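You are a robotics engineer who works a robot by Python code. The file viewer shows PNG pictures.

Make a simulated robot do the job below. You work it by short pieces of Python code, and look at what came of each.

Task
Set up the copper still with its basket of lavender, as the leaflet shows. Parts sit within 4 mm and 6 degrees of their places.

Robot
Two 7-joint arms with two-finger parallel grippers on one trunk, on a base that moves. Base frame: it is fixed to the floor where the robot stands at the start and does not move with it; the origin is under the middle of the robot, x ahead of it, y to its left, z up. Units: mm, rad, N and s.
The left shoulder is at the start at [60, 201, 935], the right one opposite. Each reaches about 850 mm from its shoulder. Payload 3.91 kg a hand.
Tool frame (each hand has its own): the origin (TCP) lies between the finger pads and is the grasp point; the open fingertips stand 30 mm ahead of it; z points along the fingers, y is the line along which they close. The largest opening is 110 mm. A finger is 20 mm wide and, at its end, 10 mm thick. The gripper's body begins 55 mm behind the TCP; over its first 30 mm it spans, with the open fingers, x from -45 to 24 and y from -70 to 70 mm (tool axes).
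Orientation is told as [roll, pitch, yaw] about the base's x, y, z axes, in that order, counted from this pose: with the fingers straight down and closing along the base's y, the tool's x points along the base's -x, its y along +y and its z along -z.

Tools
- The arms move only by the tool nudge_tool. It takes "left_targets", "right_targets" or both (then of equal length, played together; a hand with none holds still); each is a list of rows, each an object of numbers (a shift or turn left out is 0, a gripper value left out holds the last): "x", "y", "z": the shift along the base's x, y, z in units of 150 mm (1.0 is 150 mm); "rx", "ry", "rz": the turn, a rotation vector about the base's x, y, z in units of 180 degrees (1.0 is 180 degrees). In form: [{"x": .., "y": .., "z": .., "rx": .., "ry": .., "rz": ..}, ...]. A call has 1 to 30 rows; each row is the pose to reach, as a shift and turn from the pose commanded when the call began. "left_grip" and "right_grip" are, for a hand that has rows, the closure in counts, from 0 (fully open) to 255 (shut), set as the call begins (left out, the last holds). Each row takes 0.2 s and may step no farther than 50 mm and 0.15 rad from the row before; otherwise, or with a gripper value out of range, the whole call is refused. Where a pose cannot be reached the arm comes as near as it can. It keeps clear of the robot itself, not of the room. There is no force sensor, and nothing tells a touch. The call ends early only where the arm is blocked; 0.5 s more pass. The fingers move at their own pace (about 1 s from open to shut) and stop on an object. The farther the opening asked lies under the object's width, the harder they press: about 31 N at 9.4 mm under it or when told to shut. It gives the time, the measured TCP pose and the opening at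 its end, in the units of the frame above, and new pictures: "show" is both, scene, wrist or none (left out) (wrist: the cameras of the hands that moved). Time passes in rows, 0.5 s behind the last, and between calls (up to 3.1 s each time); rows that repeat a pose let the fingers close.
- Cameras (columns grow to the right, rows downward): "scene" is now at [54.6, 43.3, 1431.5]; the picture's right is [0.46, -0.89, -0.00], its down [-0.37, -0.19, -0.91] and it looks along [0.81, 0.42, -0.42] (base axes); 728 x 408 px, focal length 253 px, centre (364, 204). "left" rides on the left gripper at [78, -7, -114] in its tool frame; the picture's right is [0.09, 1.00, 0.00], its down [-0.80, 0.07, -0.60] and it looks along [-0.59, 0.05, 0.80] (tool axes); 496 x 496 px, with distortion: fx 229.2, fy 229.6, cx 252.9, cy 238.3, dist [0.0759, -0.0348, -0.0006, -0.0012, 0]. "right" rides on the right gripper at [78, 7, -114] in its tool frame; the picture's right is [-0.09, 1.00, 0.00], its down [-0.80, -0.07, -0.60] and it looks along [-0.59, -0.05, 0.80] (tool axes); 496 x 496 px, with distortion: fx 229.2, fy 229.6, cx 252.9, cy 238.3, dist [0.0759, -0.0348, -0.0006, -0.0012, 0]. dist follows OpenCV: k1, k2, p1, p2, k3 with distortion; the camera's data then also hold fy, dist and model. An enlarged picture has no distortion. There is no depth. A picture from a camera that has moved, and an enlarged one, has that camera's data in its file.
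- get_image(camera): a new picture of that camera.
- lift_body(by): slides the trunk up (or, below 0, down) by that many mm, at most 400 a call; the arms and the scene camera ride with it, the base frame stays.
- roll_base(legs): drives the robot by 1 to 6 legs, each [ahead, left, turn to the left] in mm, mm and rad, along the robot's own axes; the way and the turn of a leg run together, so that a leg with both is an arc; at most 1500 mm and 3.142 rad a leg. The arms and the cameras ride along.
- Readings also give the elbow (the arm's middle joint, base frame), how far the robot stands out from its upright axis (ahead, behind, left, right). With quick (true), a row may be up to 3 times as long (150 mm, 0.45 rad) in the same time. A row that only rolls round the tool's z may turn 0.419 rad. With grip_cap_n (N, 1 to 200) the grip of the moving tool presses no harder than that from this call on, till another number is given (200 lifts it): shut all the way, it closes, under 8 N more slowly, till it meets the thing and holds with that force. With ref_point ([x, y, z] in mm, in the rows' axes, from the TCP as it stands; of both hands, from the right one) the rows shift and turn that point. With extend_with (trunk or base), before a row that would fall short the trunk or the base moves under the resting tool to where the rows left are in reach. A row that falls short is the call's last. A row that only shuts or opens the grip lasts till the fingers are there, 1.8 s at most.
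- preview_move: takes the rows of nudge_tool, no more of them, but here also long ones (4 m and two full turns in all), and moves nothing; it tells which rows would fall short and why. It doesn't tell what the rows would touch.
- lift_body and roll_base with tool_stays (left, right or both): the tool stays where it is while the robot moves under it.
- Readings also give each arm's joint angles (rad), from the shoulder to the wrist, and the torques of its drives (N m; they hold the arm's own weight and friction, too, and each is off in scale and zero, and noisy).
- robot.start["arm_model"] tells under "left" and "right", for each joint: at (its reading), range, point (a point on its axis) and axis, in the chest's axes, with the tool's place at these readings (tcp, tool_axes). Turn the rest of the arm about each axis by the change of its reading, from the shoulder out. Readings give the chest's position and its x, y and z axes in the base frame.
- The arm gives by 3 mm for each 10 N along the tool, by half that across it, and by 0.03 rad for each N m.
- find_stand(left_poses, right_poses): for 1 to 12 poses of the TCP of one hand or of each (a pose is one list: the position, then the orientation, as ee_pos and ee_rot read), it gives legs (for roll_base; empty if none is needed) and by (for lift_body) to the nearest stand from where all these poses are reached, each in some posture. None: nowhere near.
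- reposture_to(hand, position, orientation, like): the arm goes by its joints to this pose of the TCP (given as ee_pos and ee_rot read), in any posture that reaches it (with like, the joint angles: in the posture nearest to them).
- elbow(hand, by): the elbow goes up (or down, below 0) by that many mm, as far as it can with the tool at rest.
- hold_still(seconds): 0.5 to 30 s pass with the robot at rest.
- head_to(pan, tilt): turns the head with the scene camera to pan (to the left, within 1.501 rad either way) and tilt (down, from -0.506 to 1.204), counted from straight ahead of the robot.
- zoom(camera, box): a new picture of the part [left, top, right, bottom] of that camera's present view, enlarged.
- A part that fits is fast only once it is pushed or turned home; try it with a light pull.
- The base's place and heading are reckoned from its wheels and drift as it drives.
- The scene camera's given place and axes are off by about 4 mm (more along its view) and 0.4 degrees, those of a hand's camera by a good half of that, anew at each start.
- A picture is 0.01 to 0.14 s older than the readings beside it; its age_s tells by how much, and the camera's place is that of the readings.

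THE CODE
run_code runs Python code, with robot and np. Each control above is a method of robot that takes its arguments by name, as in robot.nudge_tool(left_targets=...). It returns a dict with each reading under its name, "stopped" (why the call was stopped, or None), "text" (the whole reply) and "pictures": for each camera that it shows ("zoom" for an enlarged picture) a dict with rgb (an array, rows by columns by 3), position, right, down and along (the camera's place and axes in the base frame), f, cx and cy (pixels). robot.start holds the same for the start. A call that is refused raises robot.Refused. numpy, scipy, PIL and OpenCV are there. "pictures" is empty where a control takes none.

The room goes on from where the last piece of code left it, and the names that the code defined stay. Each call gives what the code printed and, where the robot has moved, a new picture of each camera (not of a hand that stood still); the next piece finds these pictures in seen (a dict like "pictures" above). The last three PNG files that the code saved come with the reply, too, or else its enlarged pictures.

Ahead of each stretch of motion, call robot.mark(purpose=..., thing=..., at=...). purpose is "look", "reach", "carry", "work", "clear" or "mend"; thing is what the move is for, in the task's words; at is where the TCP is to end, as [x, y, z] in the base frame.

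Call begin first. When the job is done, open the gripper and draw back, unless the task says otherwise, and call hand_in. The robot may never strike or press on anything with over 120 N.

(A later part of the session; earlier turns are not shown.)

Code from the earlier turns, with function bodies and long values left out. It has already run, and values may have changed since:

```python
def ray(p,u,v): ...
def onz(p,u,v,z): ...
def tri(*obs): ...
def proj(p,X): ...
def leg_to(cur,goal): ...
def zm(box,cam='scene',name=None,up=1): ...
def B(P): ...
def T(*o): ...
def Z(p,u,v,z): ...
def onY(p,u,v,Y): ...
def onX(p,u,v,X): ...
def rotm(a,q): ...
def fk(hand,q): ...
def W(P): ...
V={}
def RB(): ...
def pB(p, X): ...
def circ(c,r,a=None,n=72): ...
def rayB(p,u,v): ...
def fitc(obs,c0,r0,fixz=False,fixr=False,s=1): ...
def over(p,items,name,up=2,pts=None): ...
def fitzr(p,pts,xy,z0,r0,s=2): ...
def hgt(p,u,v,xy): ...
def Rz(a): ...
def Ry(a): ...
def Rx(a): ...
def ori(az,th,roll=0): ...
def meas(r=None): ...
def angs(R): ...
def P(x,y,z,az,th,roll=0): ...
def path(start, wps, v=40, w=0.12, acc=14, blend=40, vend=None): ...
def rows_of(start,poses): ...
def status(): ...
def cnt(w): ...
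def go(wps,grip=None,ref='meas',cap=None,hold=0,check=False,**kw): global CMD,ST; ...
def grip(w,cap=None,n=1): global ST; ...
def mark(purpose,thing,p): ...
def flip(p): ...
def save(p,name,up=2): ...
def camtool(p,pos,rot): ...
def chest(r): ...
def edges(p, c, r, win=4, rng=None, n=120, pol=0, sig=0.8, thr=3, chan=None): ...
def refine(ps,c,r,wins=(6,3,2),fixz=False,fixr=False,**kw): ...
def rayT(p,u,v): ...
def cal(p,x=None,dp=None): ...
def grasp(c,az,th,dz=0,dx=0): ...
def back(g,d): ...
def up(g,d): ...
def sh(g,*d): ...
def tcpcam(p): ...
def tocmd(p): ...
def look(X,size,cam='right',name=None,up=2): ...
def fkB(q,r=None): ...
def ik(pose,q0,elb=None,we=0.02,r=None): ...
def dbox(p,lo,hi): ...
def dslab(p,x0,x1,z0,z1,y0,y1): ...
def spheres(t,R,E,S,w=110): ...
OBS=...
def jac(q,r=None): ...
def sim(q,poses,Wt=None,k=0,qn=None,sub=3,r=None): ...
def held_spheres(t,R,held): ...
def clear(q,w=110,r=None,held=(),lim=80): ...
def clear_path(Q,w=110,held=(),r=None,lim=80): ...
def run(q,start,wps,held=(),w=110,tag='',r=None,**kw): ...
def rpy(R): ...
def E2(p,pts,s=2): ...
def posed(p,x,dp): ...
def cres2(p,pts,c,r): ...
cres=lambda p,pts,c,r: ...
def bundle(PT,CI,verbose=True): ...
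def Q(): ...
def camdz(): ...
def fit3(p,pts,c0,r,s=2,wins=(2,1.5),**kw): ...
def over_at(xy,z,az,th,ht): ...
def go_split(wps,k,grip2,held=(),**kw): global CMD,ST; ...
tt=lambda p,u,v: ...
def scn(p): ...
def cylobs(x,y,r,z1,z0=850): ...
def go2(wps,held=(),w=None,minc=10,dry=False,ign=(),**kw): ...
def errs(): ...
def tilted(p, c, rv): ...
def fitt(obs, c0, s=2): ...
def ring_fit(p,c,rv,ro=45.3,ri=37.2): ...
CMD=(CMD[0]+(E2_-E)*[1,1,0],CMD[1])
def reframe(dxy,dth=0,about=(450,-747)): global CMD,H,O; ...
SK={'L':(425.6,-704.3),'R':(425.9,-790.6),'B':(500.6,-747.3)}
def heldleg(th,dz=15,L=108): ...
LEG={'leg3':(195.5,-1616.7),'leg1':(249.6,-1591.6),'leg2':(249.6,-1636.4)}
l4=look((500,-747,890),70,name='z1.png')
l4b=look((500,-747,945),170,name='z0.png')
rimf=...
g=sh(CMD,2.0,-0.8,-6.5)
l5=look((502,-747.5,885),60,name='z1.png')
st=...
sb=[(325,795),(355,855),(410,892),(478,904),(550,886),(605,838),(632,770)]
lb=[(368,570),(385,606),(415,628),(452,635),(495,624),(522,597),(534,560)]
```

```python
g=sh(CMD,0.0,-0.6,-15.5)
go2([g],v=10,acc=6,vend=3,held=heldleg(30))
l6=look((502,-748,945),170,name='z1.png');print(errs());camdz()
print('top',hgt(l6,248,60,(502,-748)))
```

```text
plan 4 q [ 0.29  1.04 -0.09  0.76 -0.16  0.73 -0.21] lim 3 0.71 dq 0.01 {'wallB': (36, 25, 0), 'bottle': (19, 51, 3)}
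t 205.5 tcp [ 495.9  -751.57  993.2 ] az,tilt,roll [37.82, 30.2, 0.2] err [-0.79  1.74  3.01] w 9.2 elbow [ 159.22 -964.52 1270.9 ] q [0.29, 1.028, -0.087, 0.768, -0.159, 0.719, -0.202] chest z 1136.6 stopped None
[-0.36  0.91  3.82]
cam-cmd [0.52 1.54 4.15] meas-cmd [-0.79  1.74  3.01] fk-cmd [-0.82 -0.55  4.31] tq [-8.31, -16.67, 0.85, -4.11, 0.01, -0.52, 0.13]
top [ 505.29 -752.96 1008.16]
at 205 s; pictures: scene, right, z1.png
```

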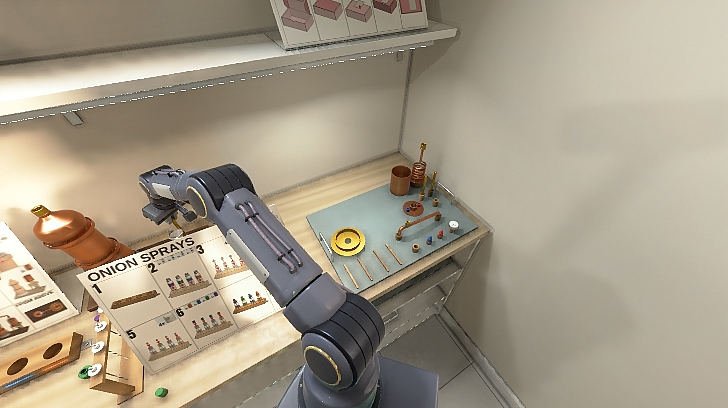

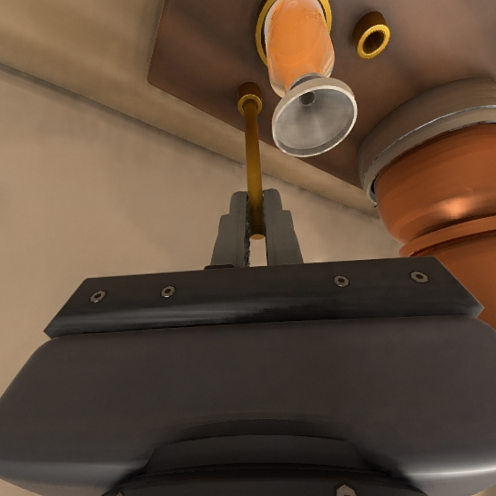

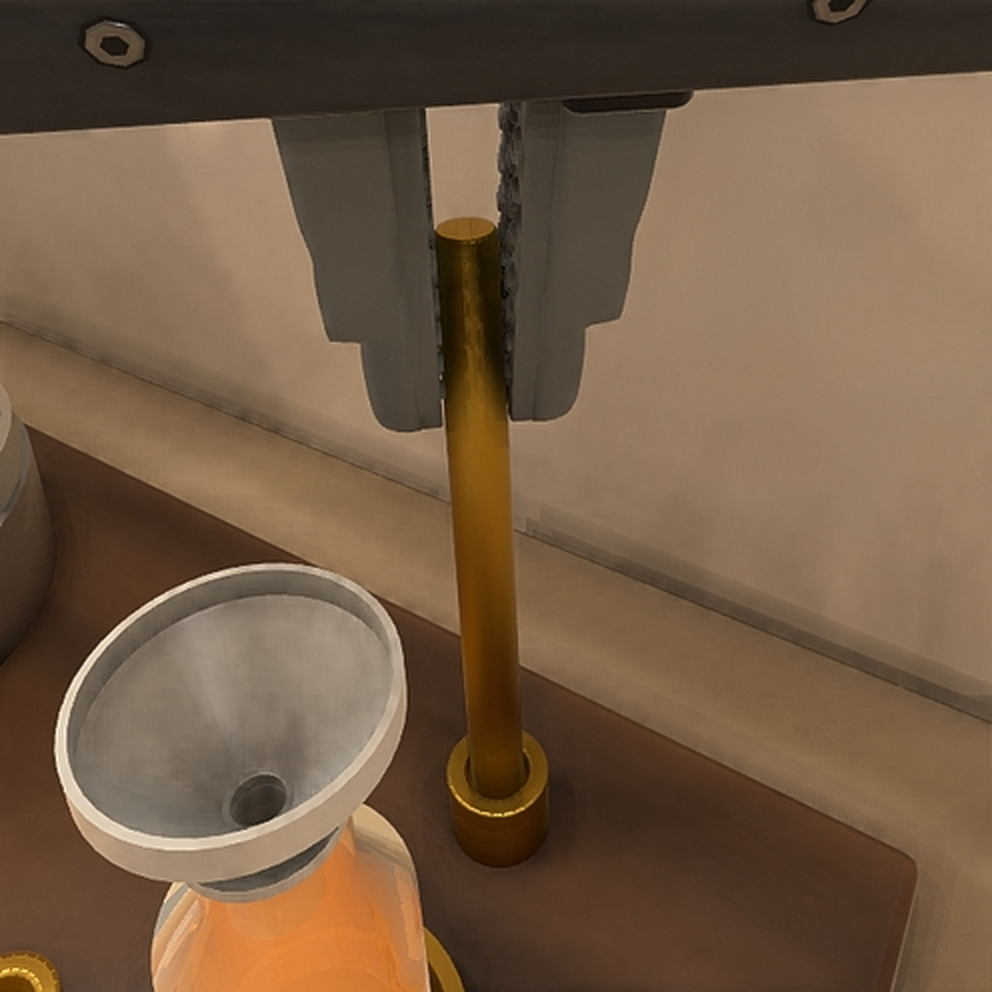

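```python
sb=[(455,835),(468,857),(500,867),(530,857),(546,832)]
print('base',fitzr(l6,sb,(502,-748.4),869,9.45))
mark('clear','brass leg',up(CMD,50))
grip(30)
l7=look((502,-748,945),170,name='z1.png');print(errs())
```

```text
base (array([867.38,   9.04]), np.float64(0.37407942206139533))
t 206.2 tcp [ 495.76 -752.77  990.1 ] az,tilt,roll [37.82, 30.25, 0.2] err [-0.93  0.55 -0.09] w 30.0 elbow [ 156.57 -963.79 1268.6 ] q [0.291, 1.031, -0.087, 0.764, -0.159, 0.719, -0.202] chest z 1136.5 stopped None
[-0.07  0.42  1.85]
at 206 s; pictures: scene, right, z1.png
```

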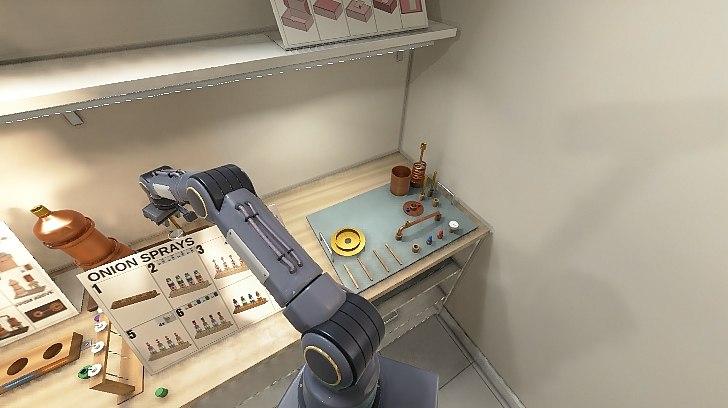

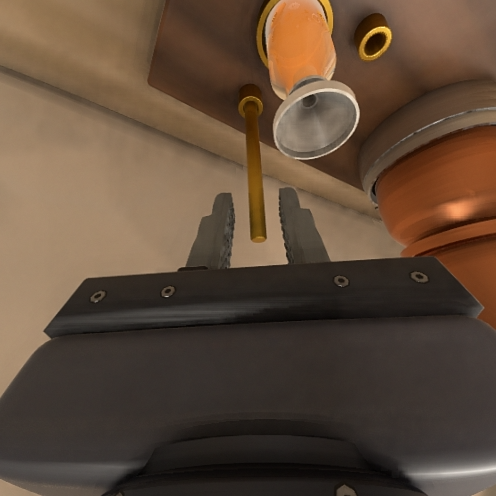

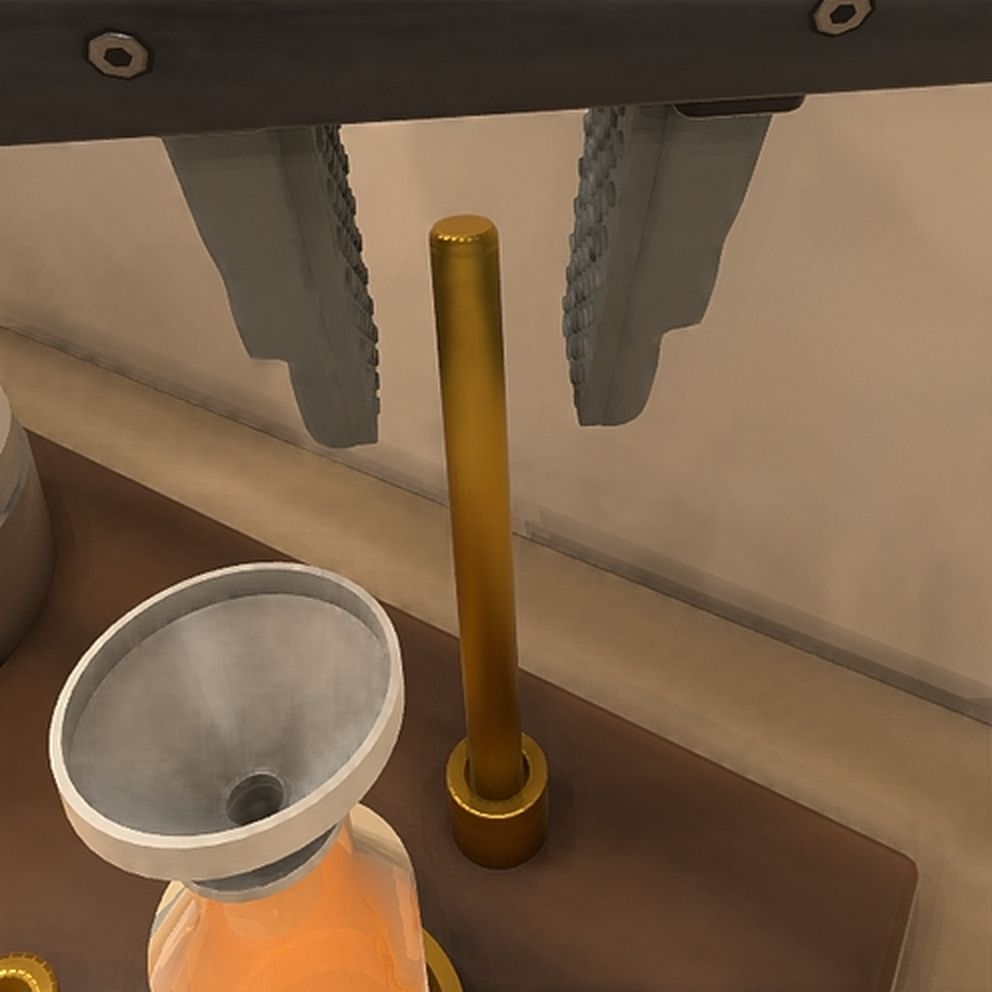

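```python
sb=[(455,837),(468,859),(499,869),(529,859),(545,834)]
st=[(447,778),(452,755),(466,738),(523,733),(540,748),(548,773),(540,802),(520,816),(497,820),(470,813),(453,798)]
for z in (882,883.5):
    c,r,e=fitc([E2(l7,st)],np.array([502,-748,z]),9.5,fixz=True);print(c,r,'base',fitzr(l7,sb,c[:2],869,9.45)[0],'top',hgt(l7,464/2,227/2,c[:2]))
OBS['stB']=cylobs(501,-747.8,5,995)
gl=grasp((250.3,-1591.8,972),-60,22,15,0)
mark('reach','brass leg',gl)
go2([up(CMD,48),P(470,-960,1062,15,27),P(385,-1260,1070,-28,22),up(gl,80),up(gl,36)],v=46,blend=[25,90,100,42],ign=('stB','leg1'),vend=10)
l1=look((250,-1591.6,935),150,name='z1.png');print(errs())
over(l1,[circ((250.3,-1591.8,987),5),circ((250.3,-1591.8,892),10.8),circ((250.3,-1636.4,987),5)],'z1.png')
```

```text
[ 502.77 -748.28  882.  ] 9.634114834898773 base [867.83   9.08] top [ 502.65 -748.12  994.  ]
[ 501.83 -748.96  883.5 ] 9.547137018049877 base [869.46   9.  ] top [ 501.72 -748.8   994.48]
plan 25 q [ 1.49  0.68 -0.48  0.94  0.44  0.86 -0.08] lim 3 0.7 dq 0.14 {'wallB': (36, 25, 0), 'bottle': (20, 51, 0), 'stB': (16, 51, 2), 'onion': (30, 45, 9), 'leg2': (21, 47, 24)}
t 212.1 tcp [  245.88 -1585.51  1022.6 ] az,tilt,roll [-60.22, 22.29, 0.27] err [-1.61  1.42  0.69] w 30.0 elbow [   76.74 -1252.95  1313.7 ] q [1.482, 0.667, -0.487, 0.956, 0.442, 0.855, -0.084] chest z 1135.3 stopped None
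[-1.3   1.43  1.51]
at 212 s; pictures: scene, right, z1.png
```

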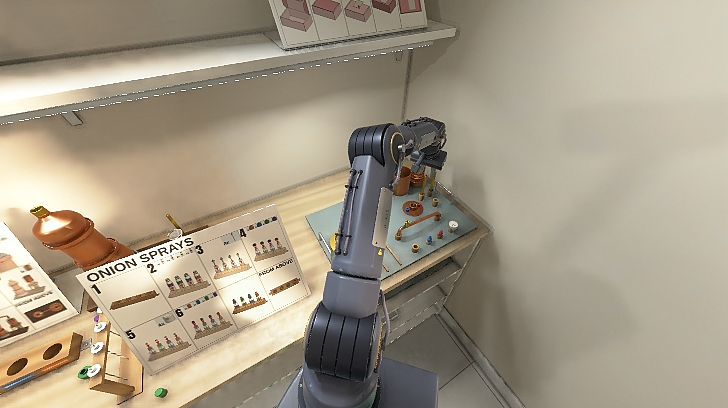

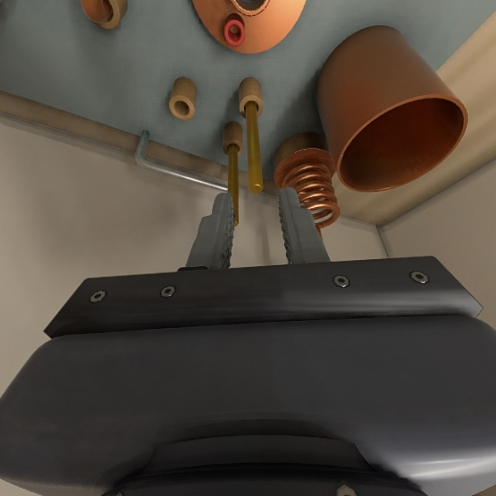

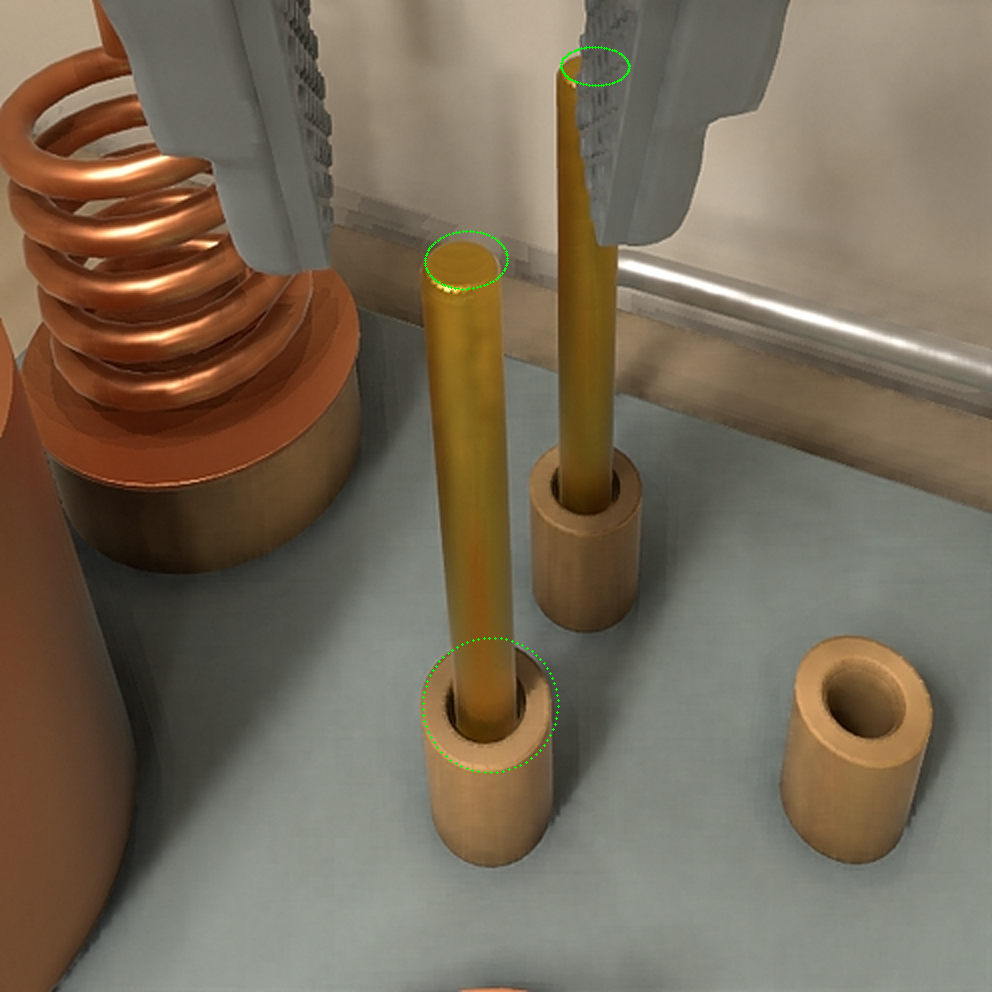

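```python
print(hgt(l1,462/2,265/2,(250.5,-1592)),fitc([E2(l1,[(432,825),(448,853),(490,866),(532,853),(551,820)])],np.array([250,-1591,862]),11,fixz=True))
gl=grasp((250.6,-1591.7,971),-60,22,15,0)
go2([gl],v=30,ign=('leg1',),vend=8)
grip(0,cap=25)
l3=look((250.6,-1591.7,935),150,name='z1.png');print(errs())
over(l3,[circ((250.6,-1591.7,986),5),circ((250.6,-1591.7,891),10.8),circ((250.6,-1591.7,891),5)],'z1.png')
```

```text
[  250.85 -1591.81   985.77] (array([  251.12, -1591.82,   862.  ]), np.float64(10.876340422716822), 0.15654189382296416)
plan 4 q [ 1.49  0.73 -0.47  0.97  0.46  0.79 -0.09] lim 0 0.76 dq 0.04 {'leg2': (17, 47, 1), 'can': (28, 51, 3), 'coil': (40, 51, 2)}
t 213.2 tcp [  248.09 -1584.23   984.7 ] az,tilt,roll [-60.22, 22.29, 0.27] err [ 0.3   2.6  -0.21] w 30.0 elbow [   84.79 -1257.98  1298.8 ] q [1.487, 0.723, -0.468, 0.976, 0.459, 0.782, -0.094] chest z 1135.3 stopped None
t 214.7 tcp [  247.71 -1584.56   984.5 ] az,tilt,roll [-60.31, 22.17, 0.05] err [-0.08  2.27 -0.41] w 9.0 elbow [   85.47 -1259.65  1297.9 ] q [1.487, 0.724, -0.471, 0.972, 0.456, 0.785, -0.091] chest z 1135.3 stopped None
[0.18 1.46 0.63]
at 215 s; pictures: scene, right, z1.png
```

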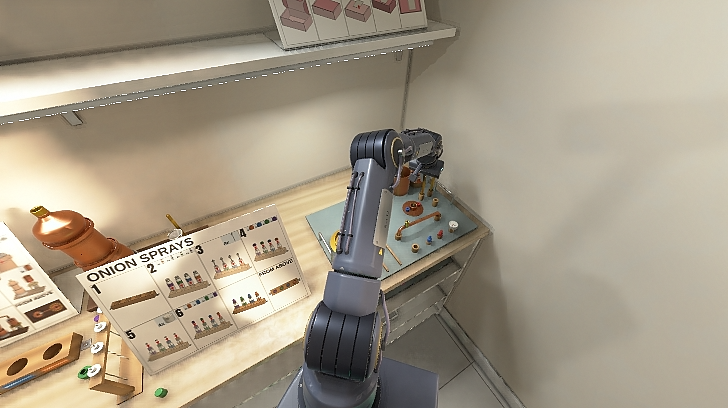

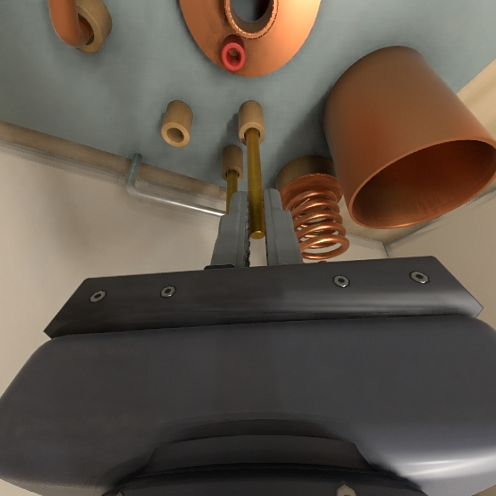

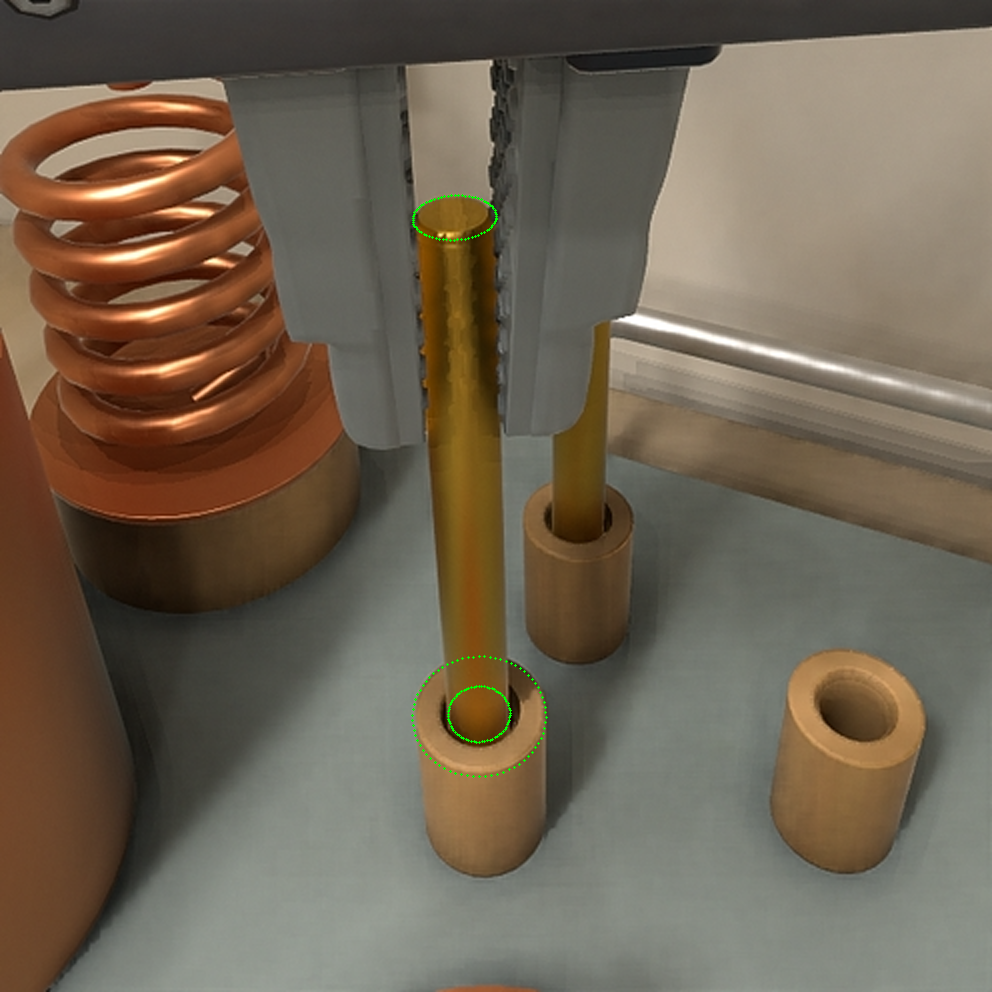

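```python
HT=CMD[1].T@(np.array([250.6,-1591.7,862.3])-CMD[0]);print(HT)
OBS['leg1']=cylobs(*LEG['leg1'],12,892)
hv=over_at((426.4,-704.8),888,12,22,HT)
wps=[up(CMD,105),P(350,-1270,1100,-25,22),P(430,-950,1105,5,22),up(hv,92),hv]
mark('carry','brass leg',over_at(SK['L'],871.5,12,22,HT))
go2(wps,v=47,blend=[55,100,90,28],ign=('leg1',),held=heldleg(22),vend=8)
l4=look((426,-704.5,887),60,name='z1.png');print(errs())
over(l4,[circ((426.4,-704.8,882.5),9.5),circ((426.4,-704.8,888.5),5)],'z1.png')
```

```text
[ 40.72  -0.   115.78]
plan 28 q [ 0.02  1.02 -0.24  0.83 -0.37  0.92  0.57] lim 3 0.72 dq 0.15 {'can': (29, 61, 4), 'leg2': (19, 47, 0), 'onion': (19, 45, 24), 'shelf': (34, 21, 18), 'bottle': (23, 61, 23), 'stackL': (25, 41, 24)}
t 221.9 tcp [ 420.95 -703.31 1010.2 ] az,tilt,roll [11.63, 22.06, 0.0] err [ 0.04  2.66 -0.41] w 9.0 elbow [ 112.43 -906.45 1304.3 ] q [0.012, 1.016, -0.258, 0.845, -0.353, 0.909, 0.574] chest z 1136.0 stopped None
[0.01 2.23 1.07]
at 222 s; pictures: scene, right, z1.png
```

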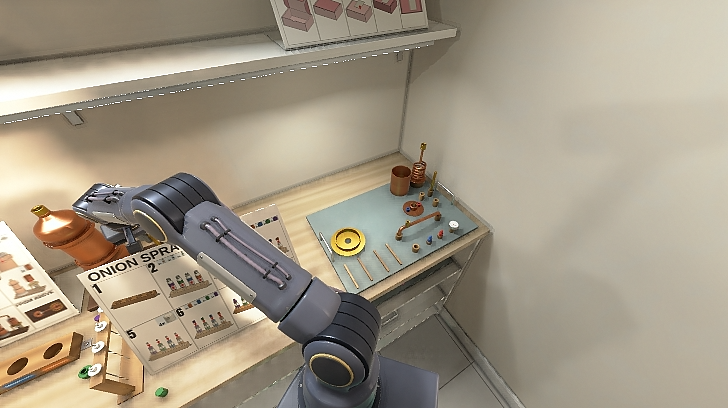

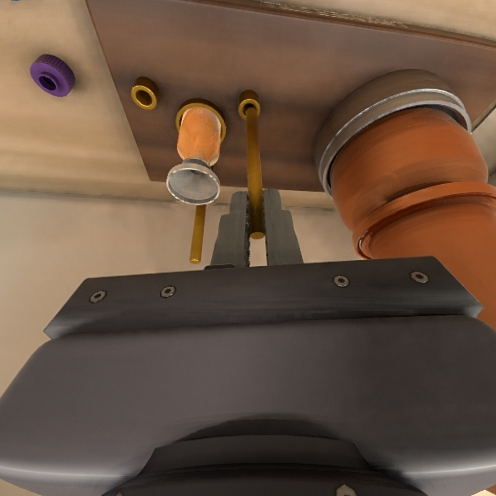

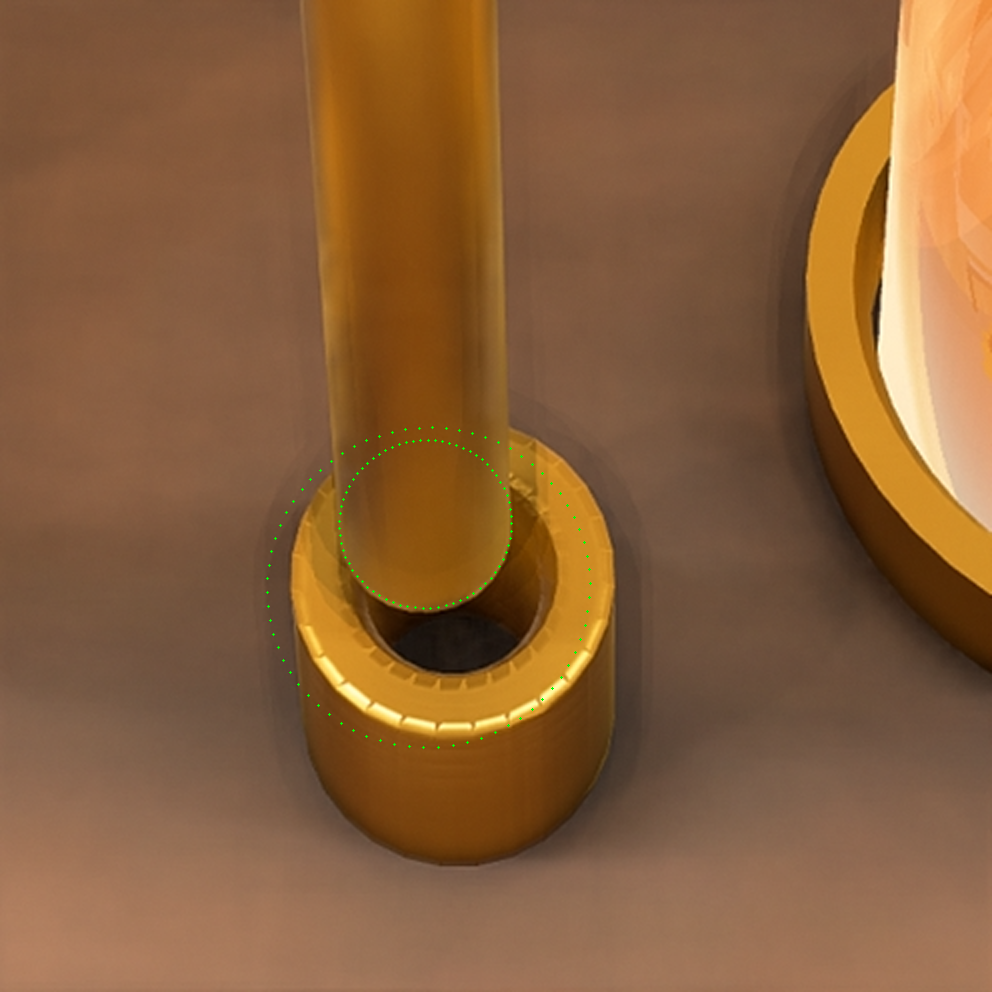

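```python
st=[(292,590),(302,525),(332,477),(512,428),(565,462),(600,510),(615,575),(595,660),(535,718),(455,738),(370,718),(312,660)]
sb=[(310,755),(340,815),(395,854),(460,867),(530,848),(585,800),(611,735)]
lb=[(340,545),(357,580),(388,604),(425,612),(468,601),(498,572),(511,535)]
for z in(882.5,883.5):print(fitc([E2(l4,st)],np.array([426,-705,z]),9.5,fixz=True))
print('base',fitc([E2(l4,sb)],np.array([426,-705,869.5]),9.5,fixz=True))
for z in(888,888.7):print('leg',fitc([E2(l4,lb)],np.array([426,-705,z]),5,fixz=True))
```

```text
(array([ 426.98, -706.27,  882.5 ]), np.float64(9.555197906196655), 0.05176621260453437)
(array([ 426.41, -706.36,  883.5 ]), np.float64(9.507942051487388), 0.05151017955220718)
base (array([ 426.49, -706.25,  869.5 ]), np.float64(9.436599153718745), 0.038310502978725396)
leg (array([ 426.44, -704.78,  888.  ]), np.float64(5.021981976341034), 0.012746620331975371)
leg (array([ 426.03, -704.85,  888.7 ]), np.float64(5.00411097533293), 0.012701260678367984)
at 222 s; pictures: none, as the robot has not moved
```

```python
g=sh(CMD,0.6,-1.1,-18.5)
go2([sh(CMD,0.6,-1.1,-3),g],v=8,acc=5,vend=3,held=heldleg(22),blend=2)
l6=look((426.7,-705.9,945),170,name='z1.png');print(errs());camdz()
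```

```text
plan 5 q [ 0.03  1.04 -0.26  0.86 -0.35  0.87  0.57] lim 3 0.81 dq 0.01 {'onion': (31, 45, 0), 'stackL': (26, 41, 0), 'bottle': (11, 47, 3)}
t 223.1 tcp [ 421.17 -704.31  995.1 ] az,tilt,roll [11.65, 22.17, 0.05] err [-0.33  2.75  2.99] w 9.0 elbow [ 114.8  -903.55 1294.7 ] q [0.021, 1.031, -0.262, 0.869, -0.353, 0.866, 0.581] chest z 1136.1 stopped None
[-0.59  1.66  3.06]
cam-cmd [0.01 1.57 2.42] meas-cmd [-0.33  2.75  2.99] fk-cmd [-1.44  0.66  3.76] tq [-7.56, -17.55, 0.35, -3.74, -0.17, -0.09, 0.07]
at 223 s; pictures: scene, right, z1.png
```

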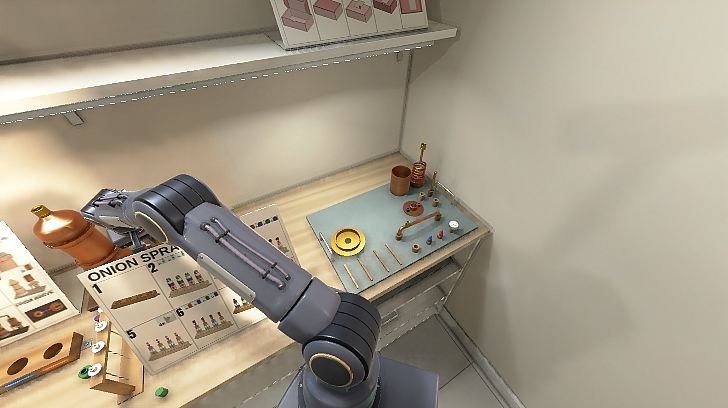

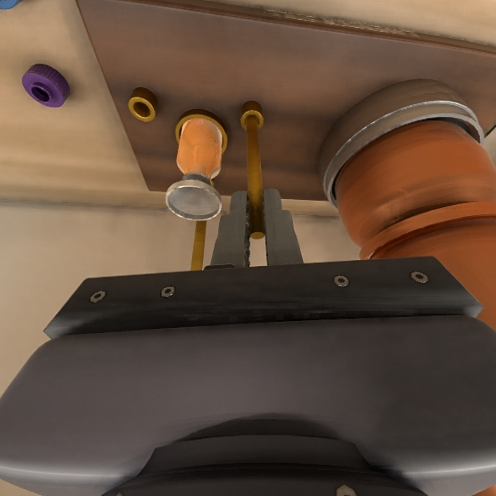

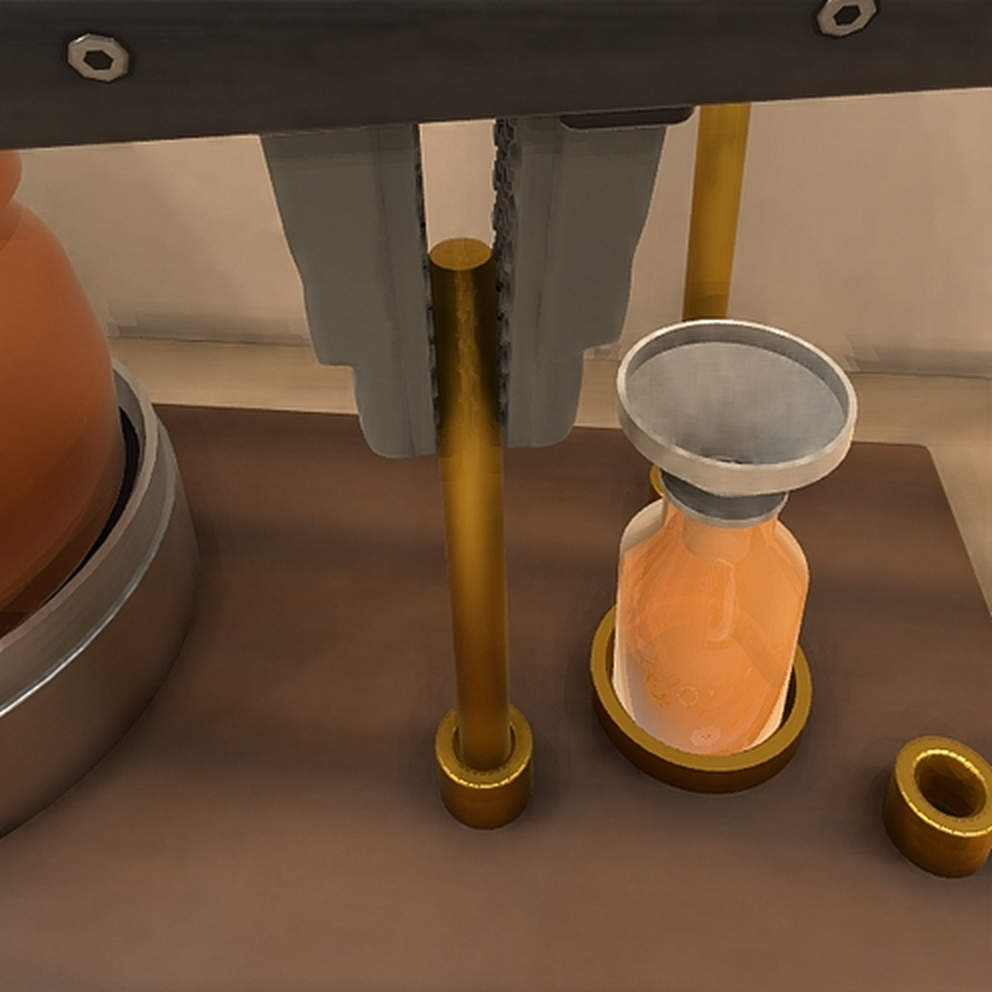

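```python
mark('clear','brass leg',up(CMD,50))
grip(26)
l7=look((426.7,-705.9,945),170,name='z0.png');print(errs())
OBS['stL']=cylobs(426.3,-704.3,5,996)
gl=grasp((250.4,-1636.5,971),-58,22,15,0)
mark('reach','brass leg',gl)
go2([up(CMD,52),P(445,-960,1062,5,22),P(380,-1270,1070,-28,22),up(gl,80),up(gl,36)],v=46,blend=[22,90,100,42],ign=('stL','leg2','bottle'),vend=10)
l1=look((250.4,-1636.5,935),150,name='z1.png');print(errs())
over(l1,[circ((250.4,-1636.5,986),5),circ((250.4,-1636.5,891),10.8)],'z1.png')
```

```text
t 223.9 tcp [ 420.23 -704.61  993.2 ] az,tilt,roll [11.65, 22.17, 0.05] err [-1.27  2.46  1.09] w 25.8 elbow [ 114.8  -903.55 1294.7 ] q [0.019, 1.031, -0.262, 0.873, -0.354, 0.862, 0.585] chest z 1136.0 stopped None
[-1.3   2.55  1.91]
plan 27 q [ 1.65  0.82 -0.36  0.64  0.41  1.   -0.09] lim 3 0.58 dq 0.16 {'onion': (21, 45, 2), 'stackL': (26, 41, 0), 'stL': (17, 51, 2), 'wallR': (27, 25, 24), 'coil': (32, 51, 26)}
t 230.5 tcp [  246.69 -1630.97  1021.  ] az,tilt,roll [-58.26, 22.4, -0.11] err [-0.73  0.76  0.09] w 25.8 elbow [   69.14 -1291.3   1274.1 ] q [1.646, 0.794, -0.358, 0.675, 0.393, 0.976, -0.096] chest z 1136.2 stopped None
[-0.72  0.54  1.32]
at 230 s; pictures: scene, right, z0.png, z1.png
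```

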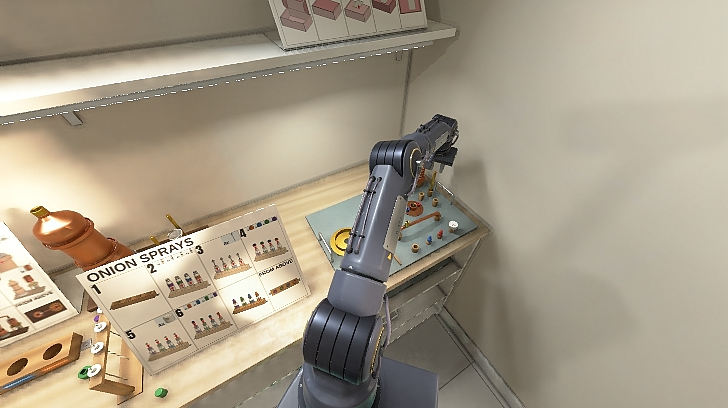

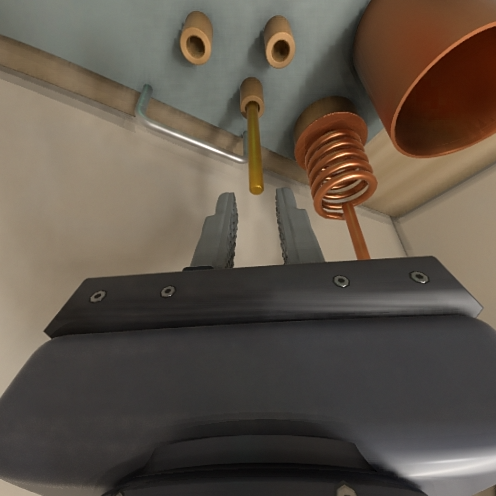

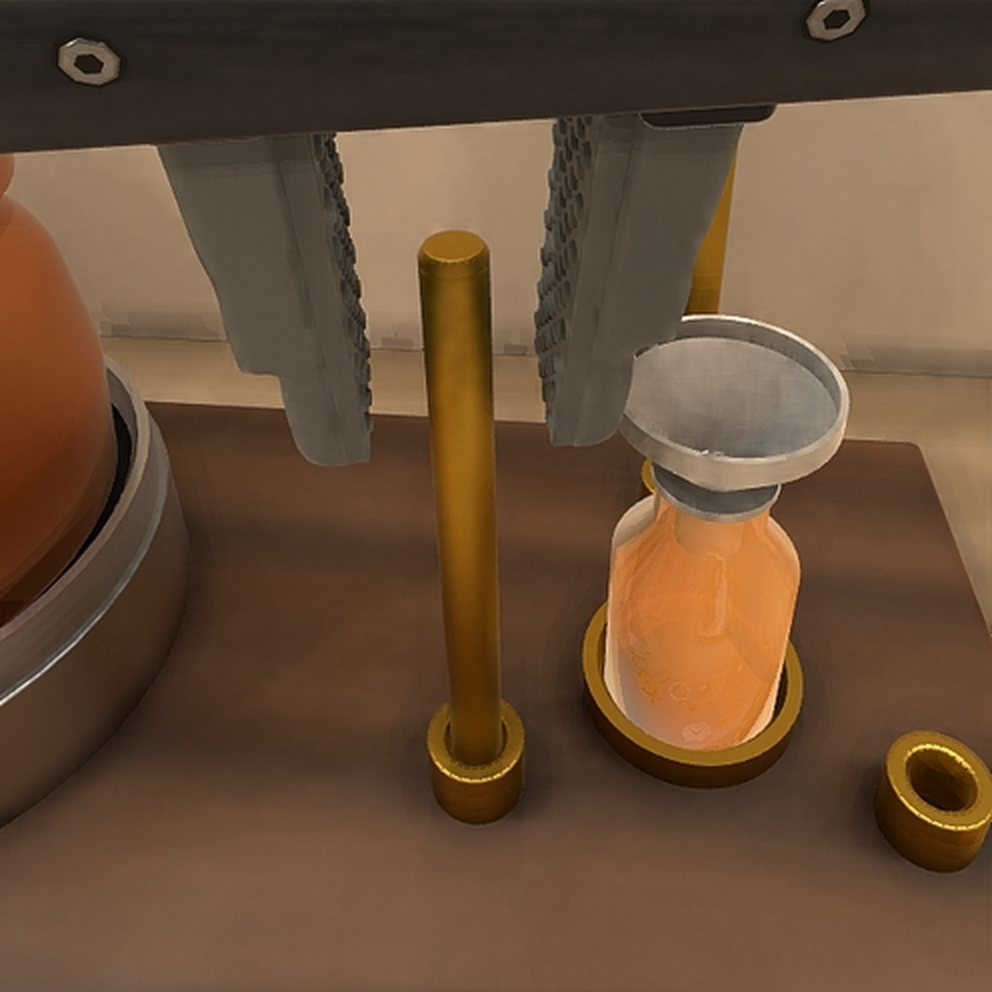

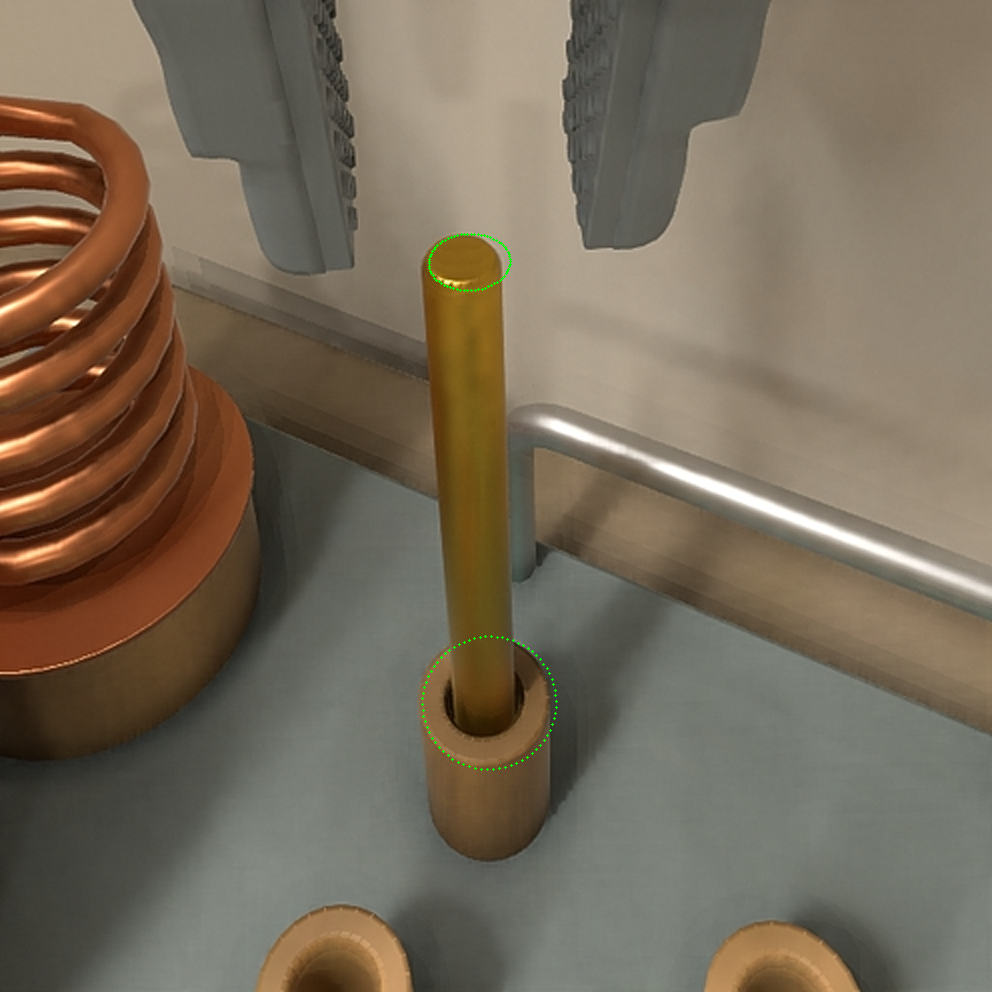

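```python
V['coilA']=look((338,-1638,935),170,name='z0.png')
V['canA']=look((343,-1546,930),170,name='z2.png')
gl=grasp((250.8,-1636.3,971),-58,22,15,0)
go2([gl],v=30,ign=('leg2',),vend=8)
grip(0,cap=25)
l3=look((250.8,-1636.3,935),150,name='z1.png');print(errs())
over(l3,[circ((250.8,-1636.3,986),5),circ((250.8,-1636.3,891),10.8),circ((250.8,-1636.3,891),5)],'z1.png')
```

```text
plan 4 q [ 1.64  0.85 -0.35  0.69  0.4   0.91 -0.1 ] lim 0 0.6 dq 0.03 {'wallR': (27, 25, 0), 'coil': (23, 51, 1)}
t 231.5 tcp [  246.26 -1629.89   985.  ] az,tilt,roll [-58.26, 22.4, -0.11] err [-1.56  1.65  0.09] w 25.8 elbow [   67.56 -1295.1   1263.5 ] q [1.641, 0.838, -0.347, 0.71, 0.401, 0.899, -0.106] chest z 1136.2 stopped None
t 232.7 tcp [  247.68 -1629.83   984.5 ] az,tilt,roll [-58.19, 22.4, -0.21] err [-0.14  1.7  -0.41] w 8.9 elbow [   67.56 -1295.1   1263.5 ] q [1.641, 0.838, -0.347, 0.709, 0.4, 0.902, -0.105] chest z 1136.2 stopped None
[-0.76  1.44  0.32]
at 233 s; pictures: scene, right, z0.png, z2.png, z1.png
```

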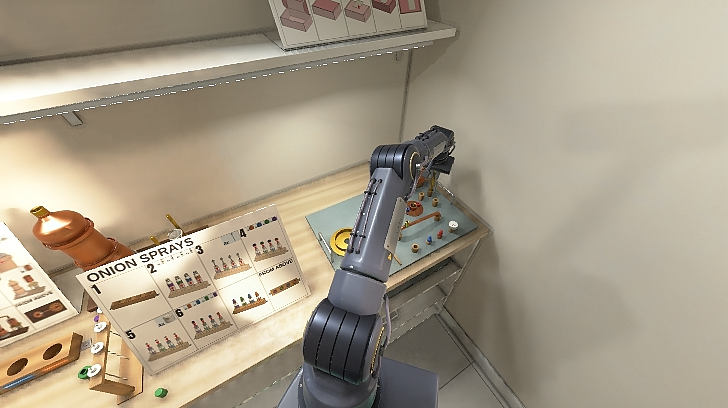

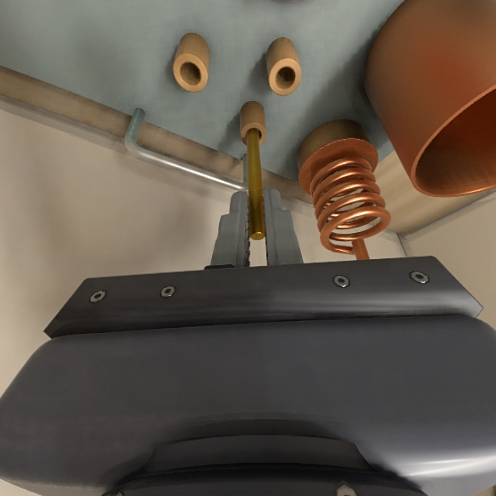

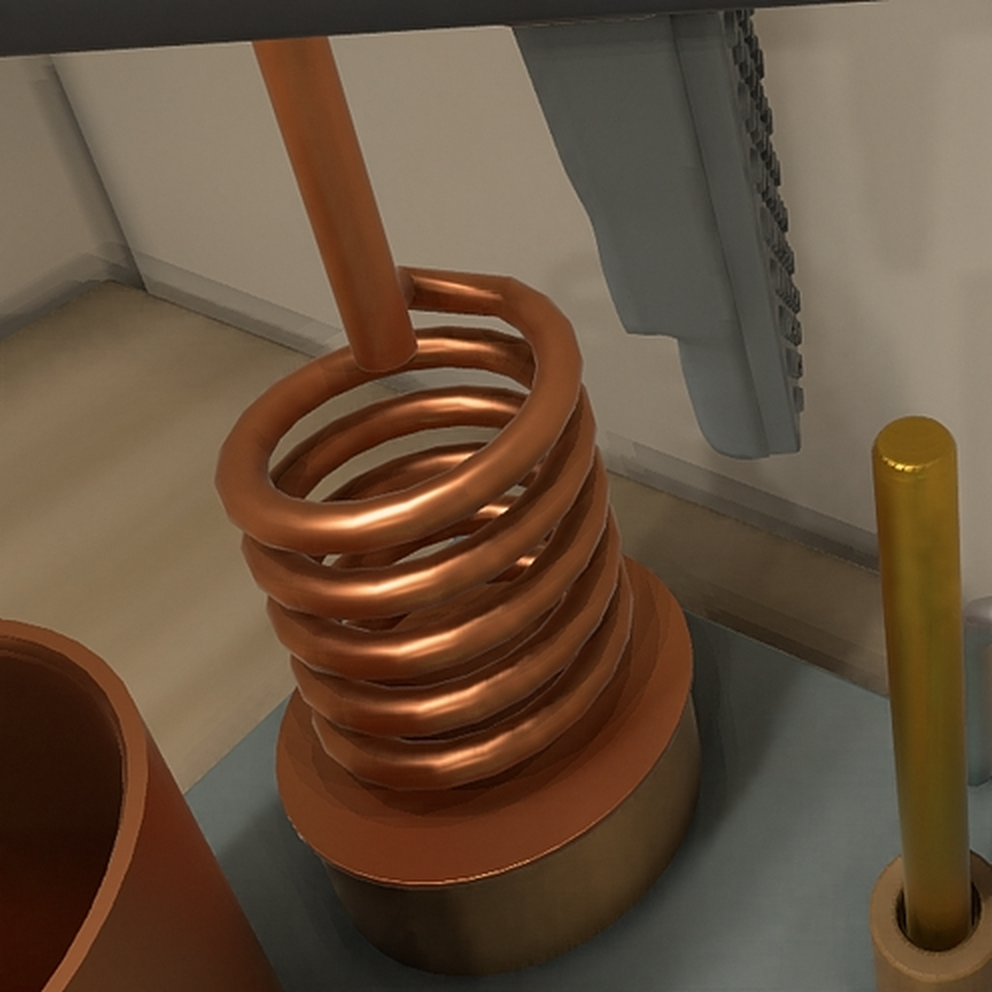

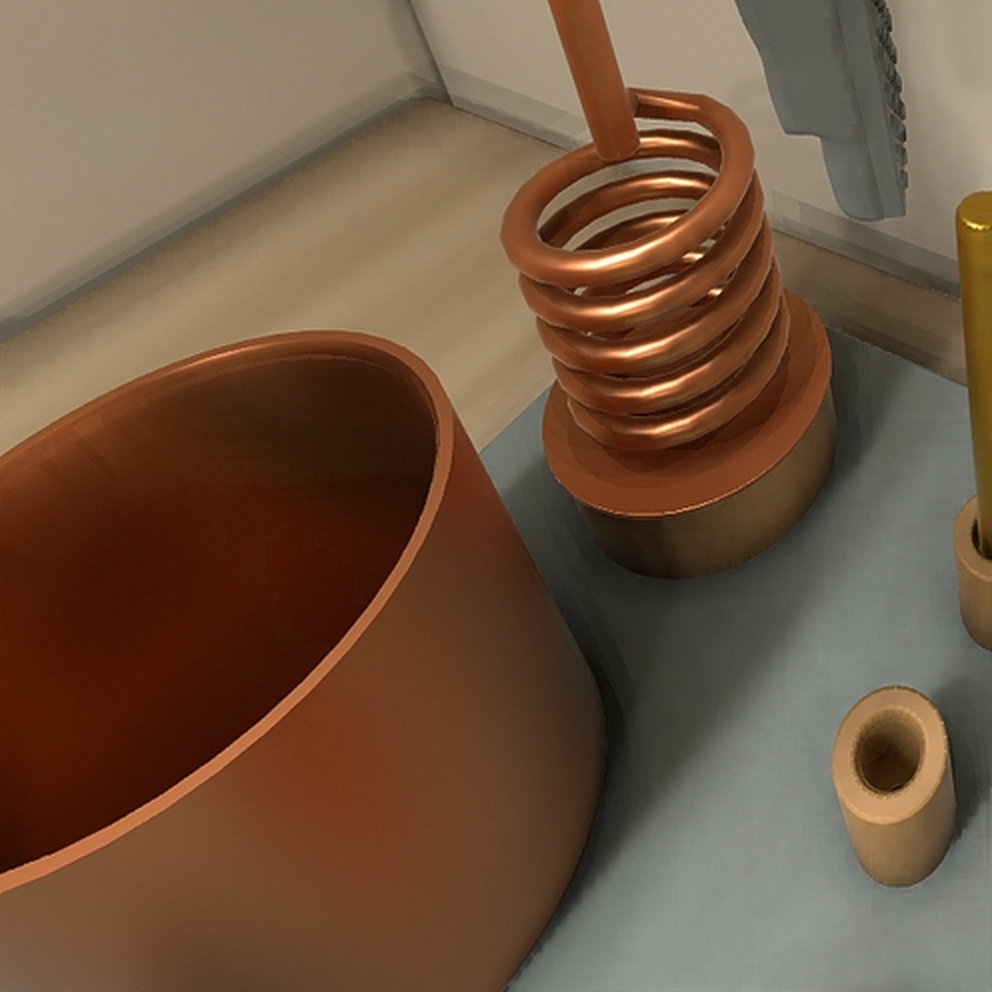

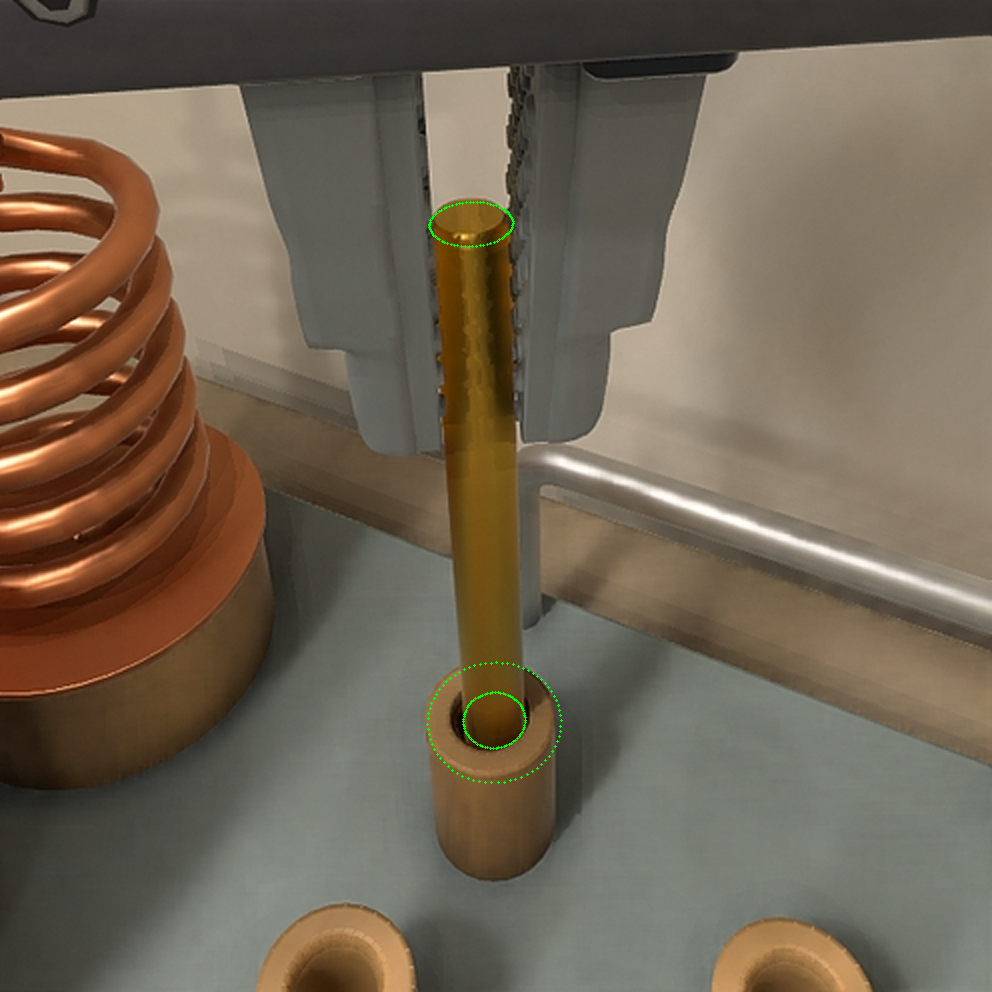

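```python
HT=CMD[1].T@(np.array([250.8,-1636.3,862.6])-CMD[0]);print(HT)
OBS['leg2']=cylobs(*LEG['leg2'],12,892)
hv=over_at((426.6,-792.0),888,8,22,HT)
wps=[up(CMD,100),P(345,-1270,1090,-25,22),P(440,-980,1080,3,22),up(hv,50),hv]
mark('carry','brass leg',over_at(SK['R'],871.5,8,22,HT))
go2(wps,v=47,blend=[55,100,90,32],ign=('leg2',),held=heldleg(22),vend=8)
l4=look((426.6,-792,887),60,name='z1.png');print(errs())
over(l4,[circ((426.6,-792,882.7),9.5),circ((426.6,-792,888.5),5)],'z1.png')
```

```text
[ 40.61   0.   115.51]
plan 26 q [ 0.13  0.83 -0.19  1.12 -0.47  0.78  0.62] lim 3 0.6 dq 0.2 {'wallR': (27, 25, 0), 'coil': (23, 41, 0), 'handleR': (38, 61, 0), 'leg1': (27, 60, 0), 'can': (20, 61, 5), 'onion': (18, 45, 22), 'bottle': (24, 59, 23)}
t 239.0 tcp [ 419.91 -790.17 1011.9 ] az,tilt,roll [7.98, 22.06, 0.32] err [-1.12  2.61  1.59] w 8.9 elbow [ 115.47 -965.01 1343.3 ] q [0.126, 0.82, -0.19, 1.136, -0.466, 0.78, 0.625] chest z 1134.9 stopped None
[-1.14  2.44  2.7 ]
at 239 s; pictures: scene, right, z1.png
```

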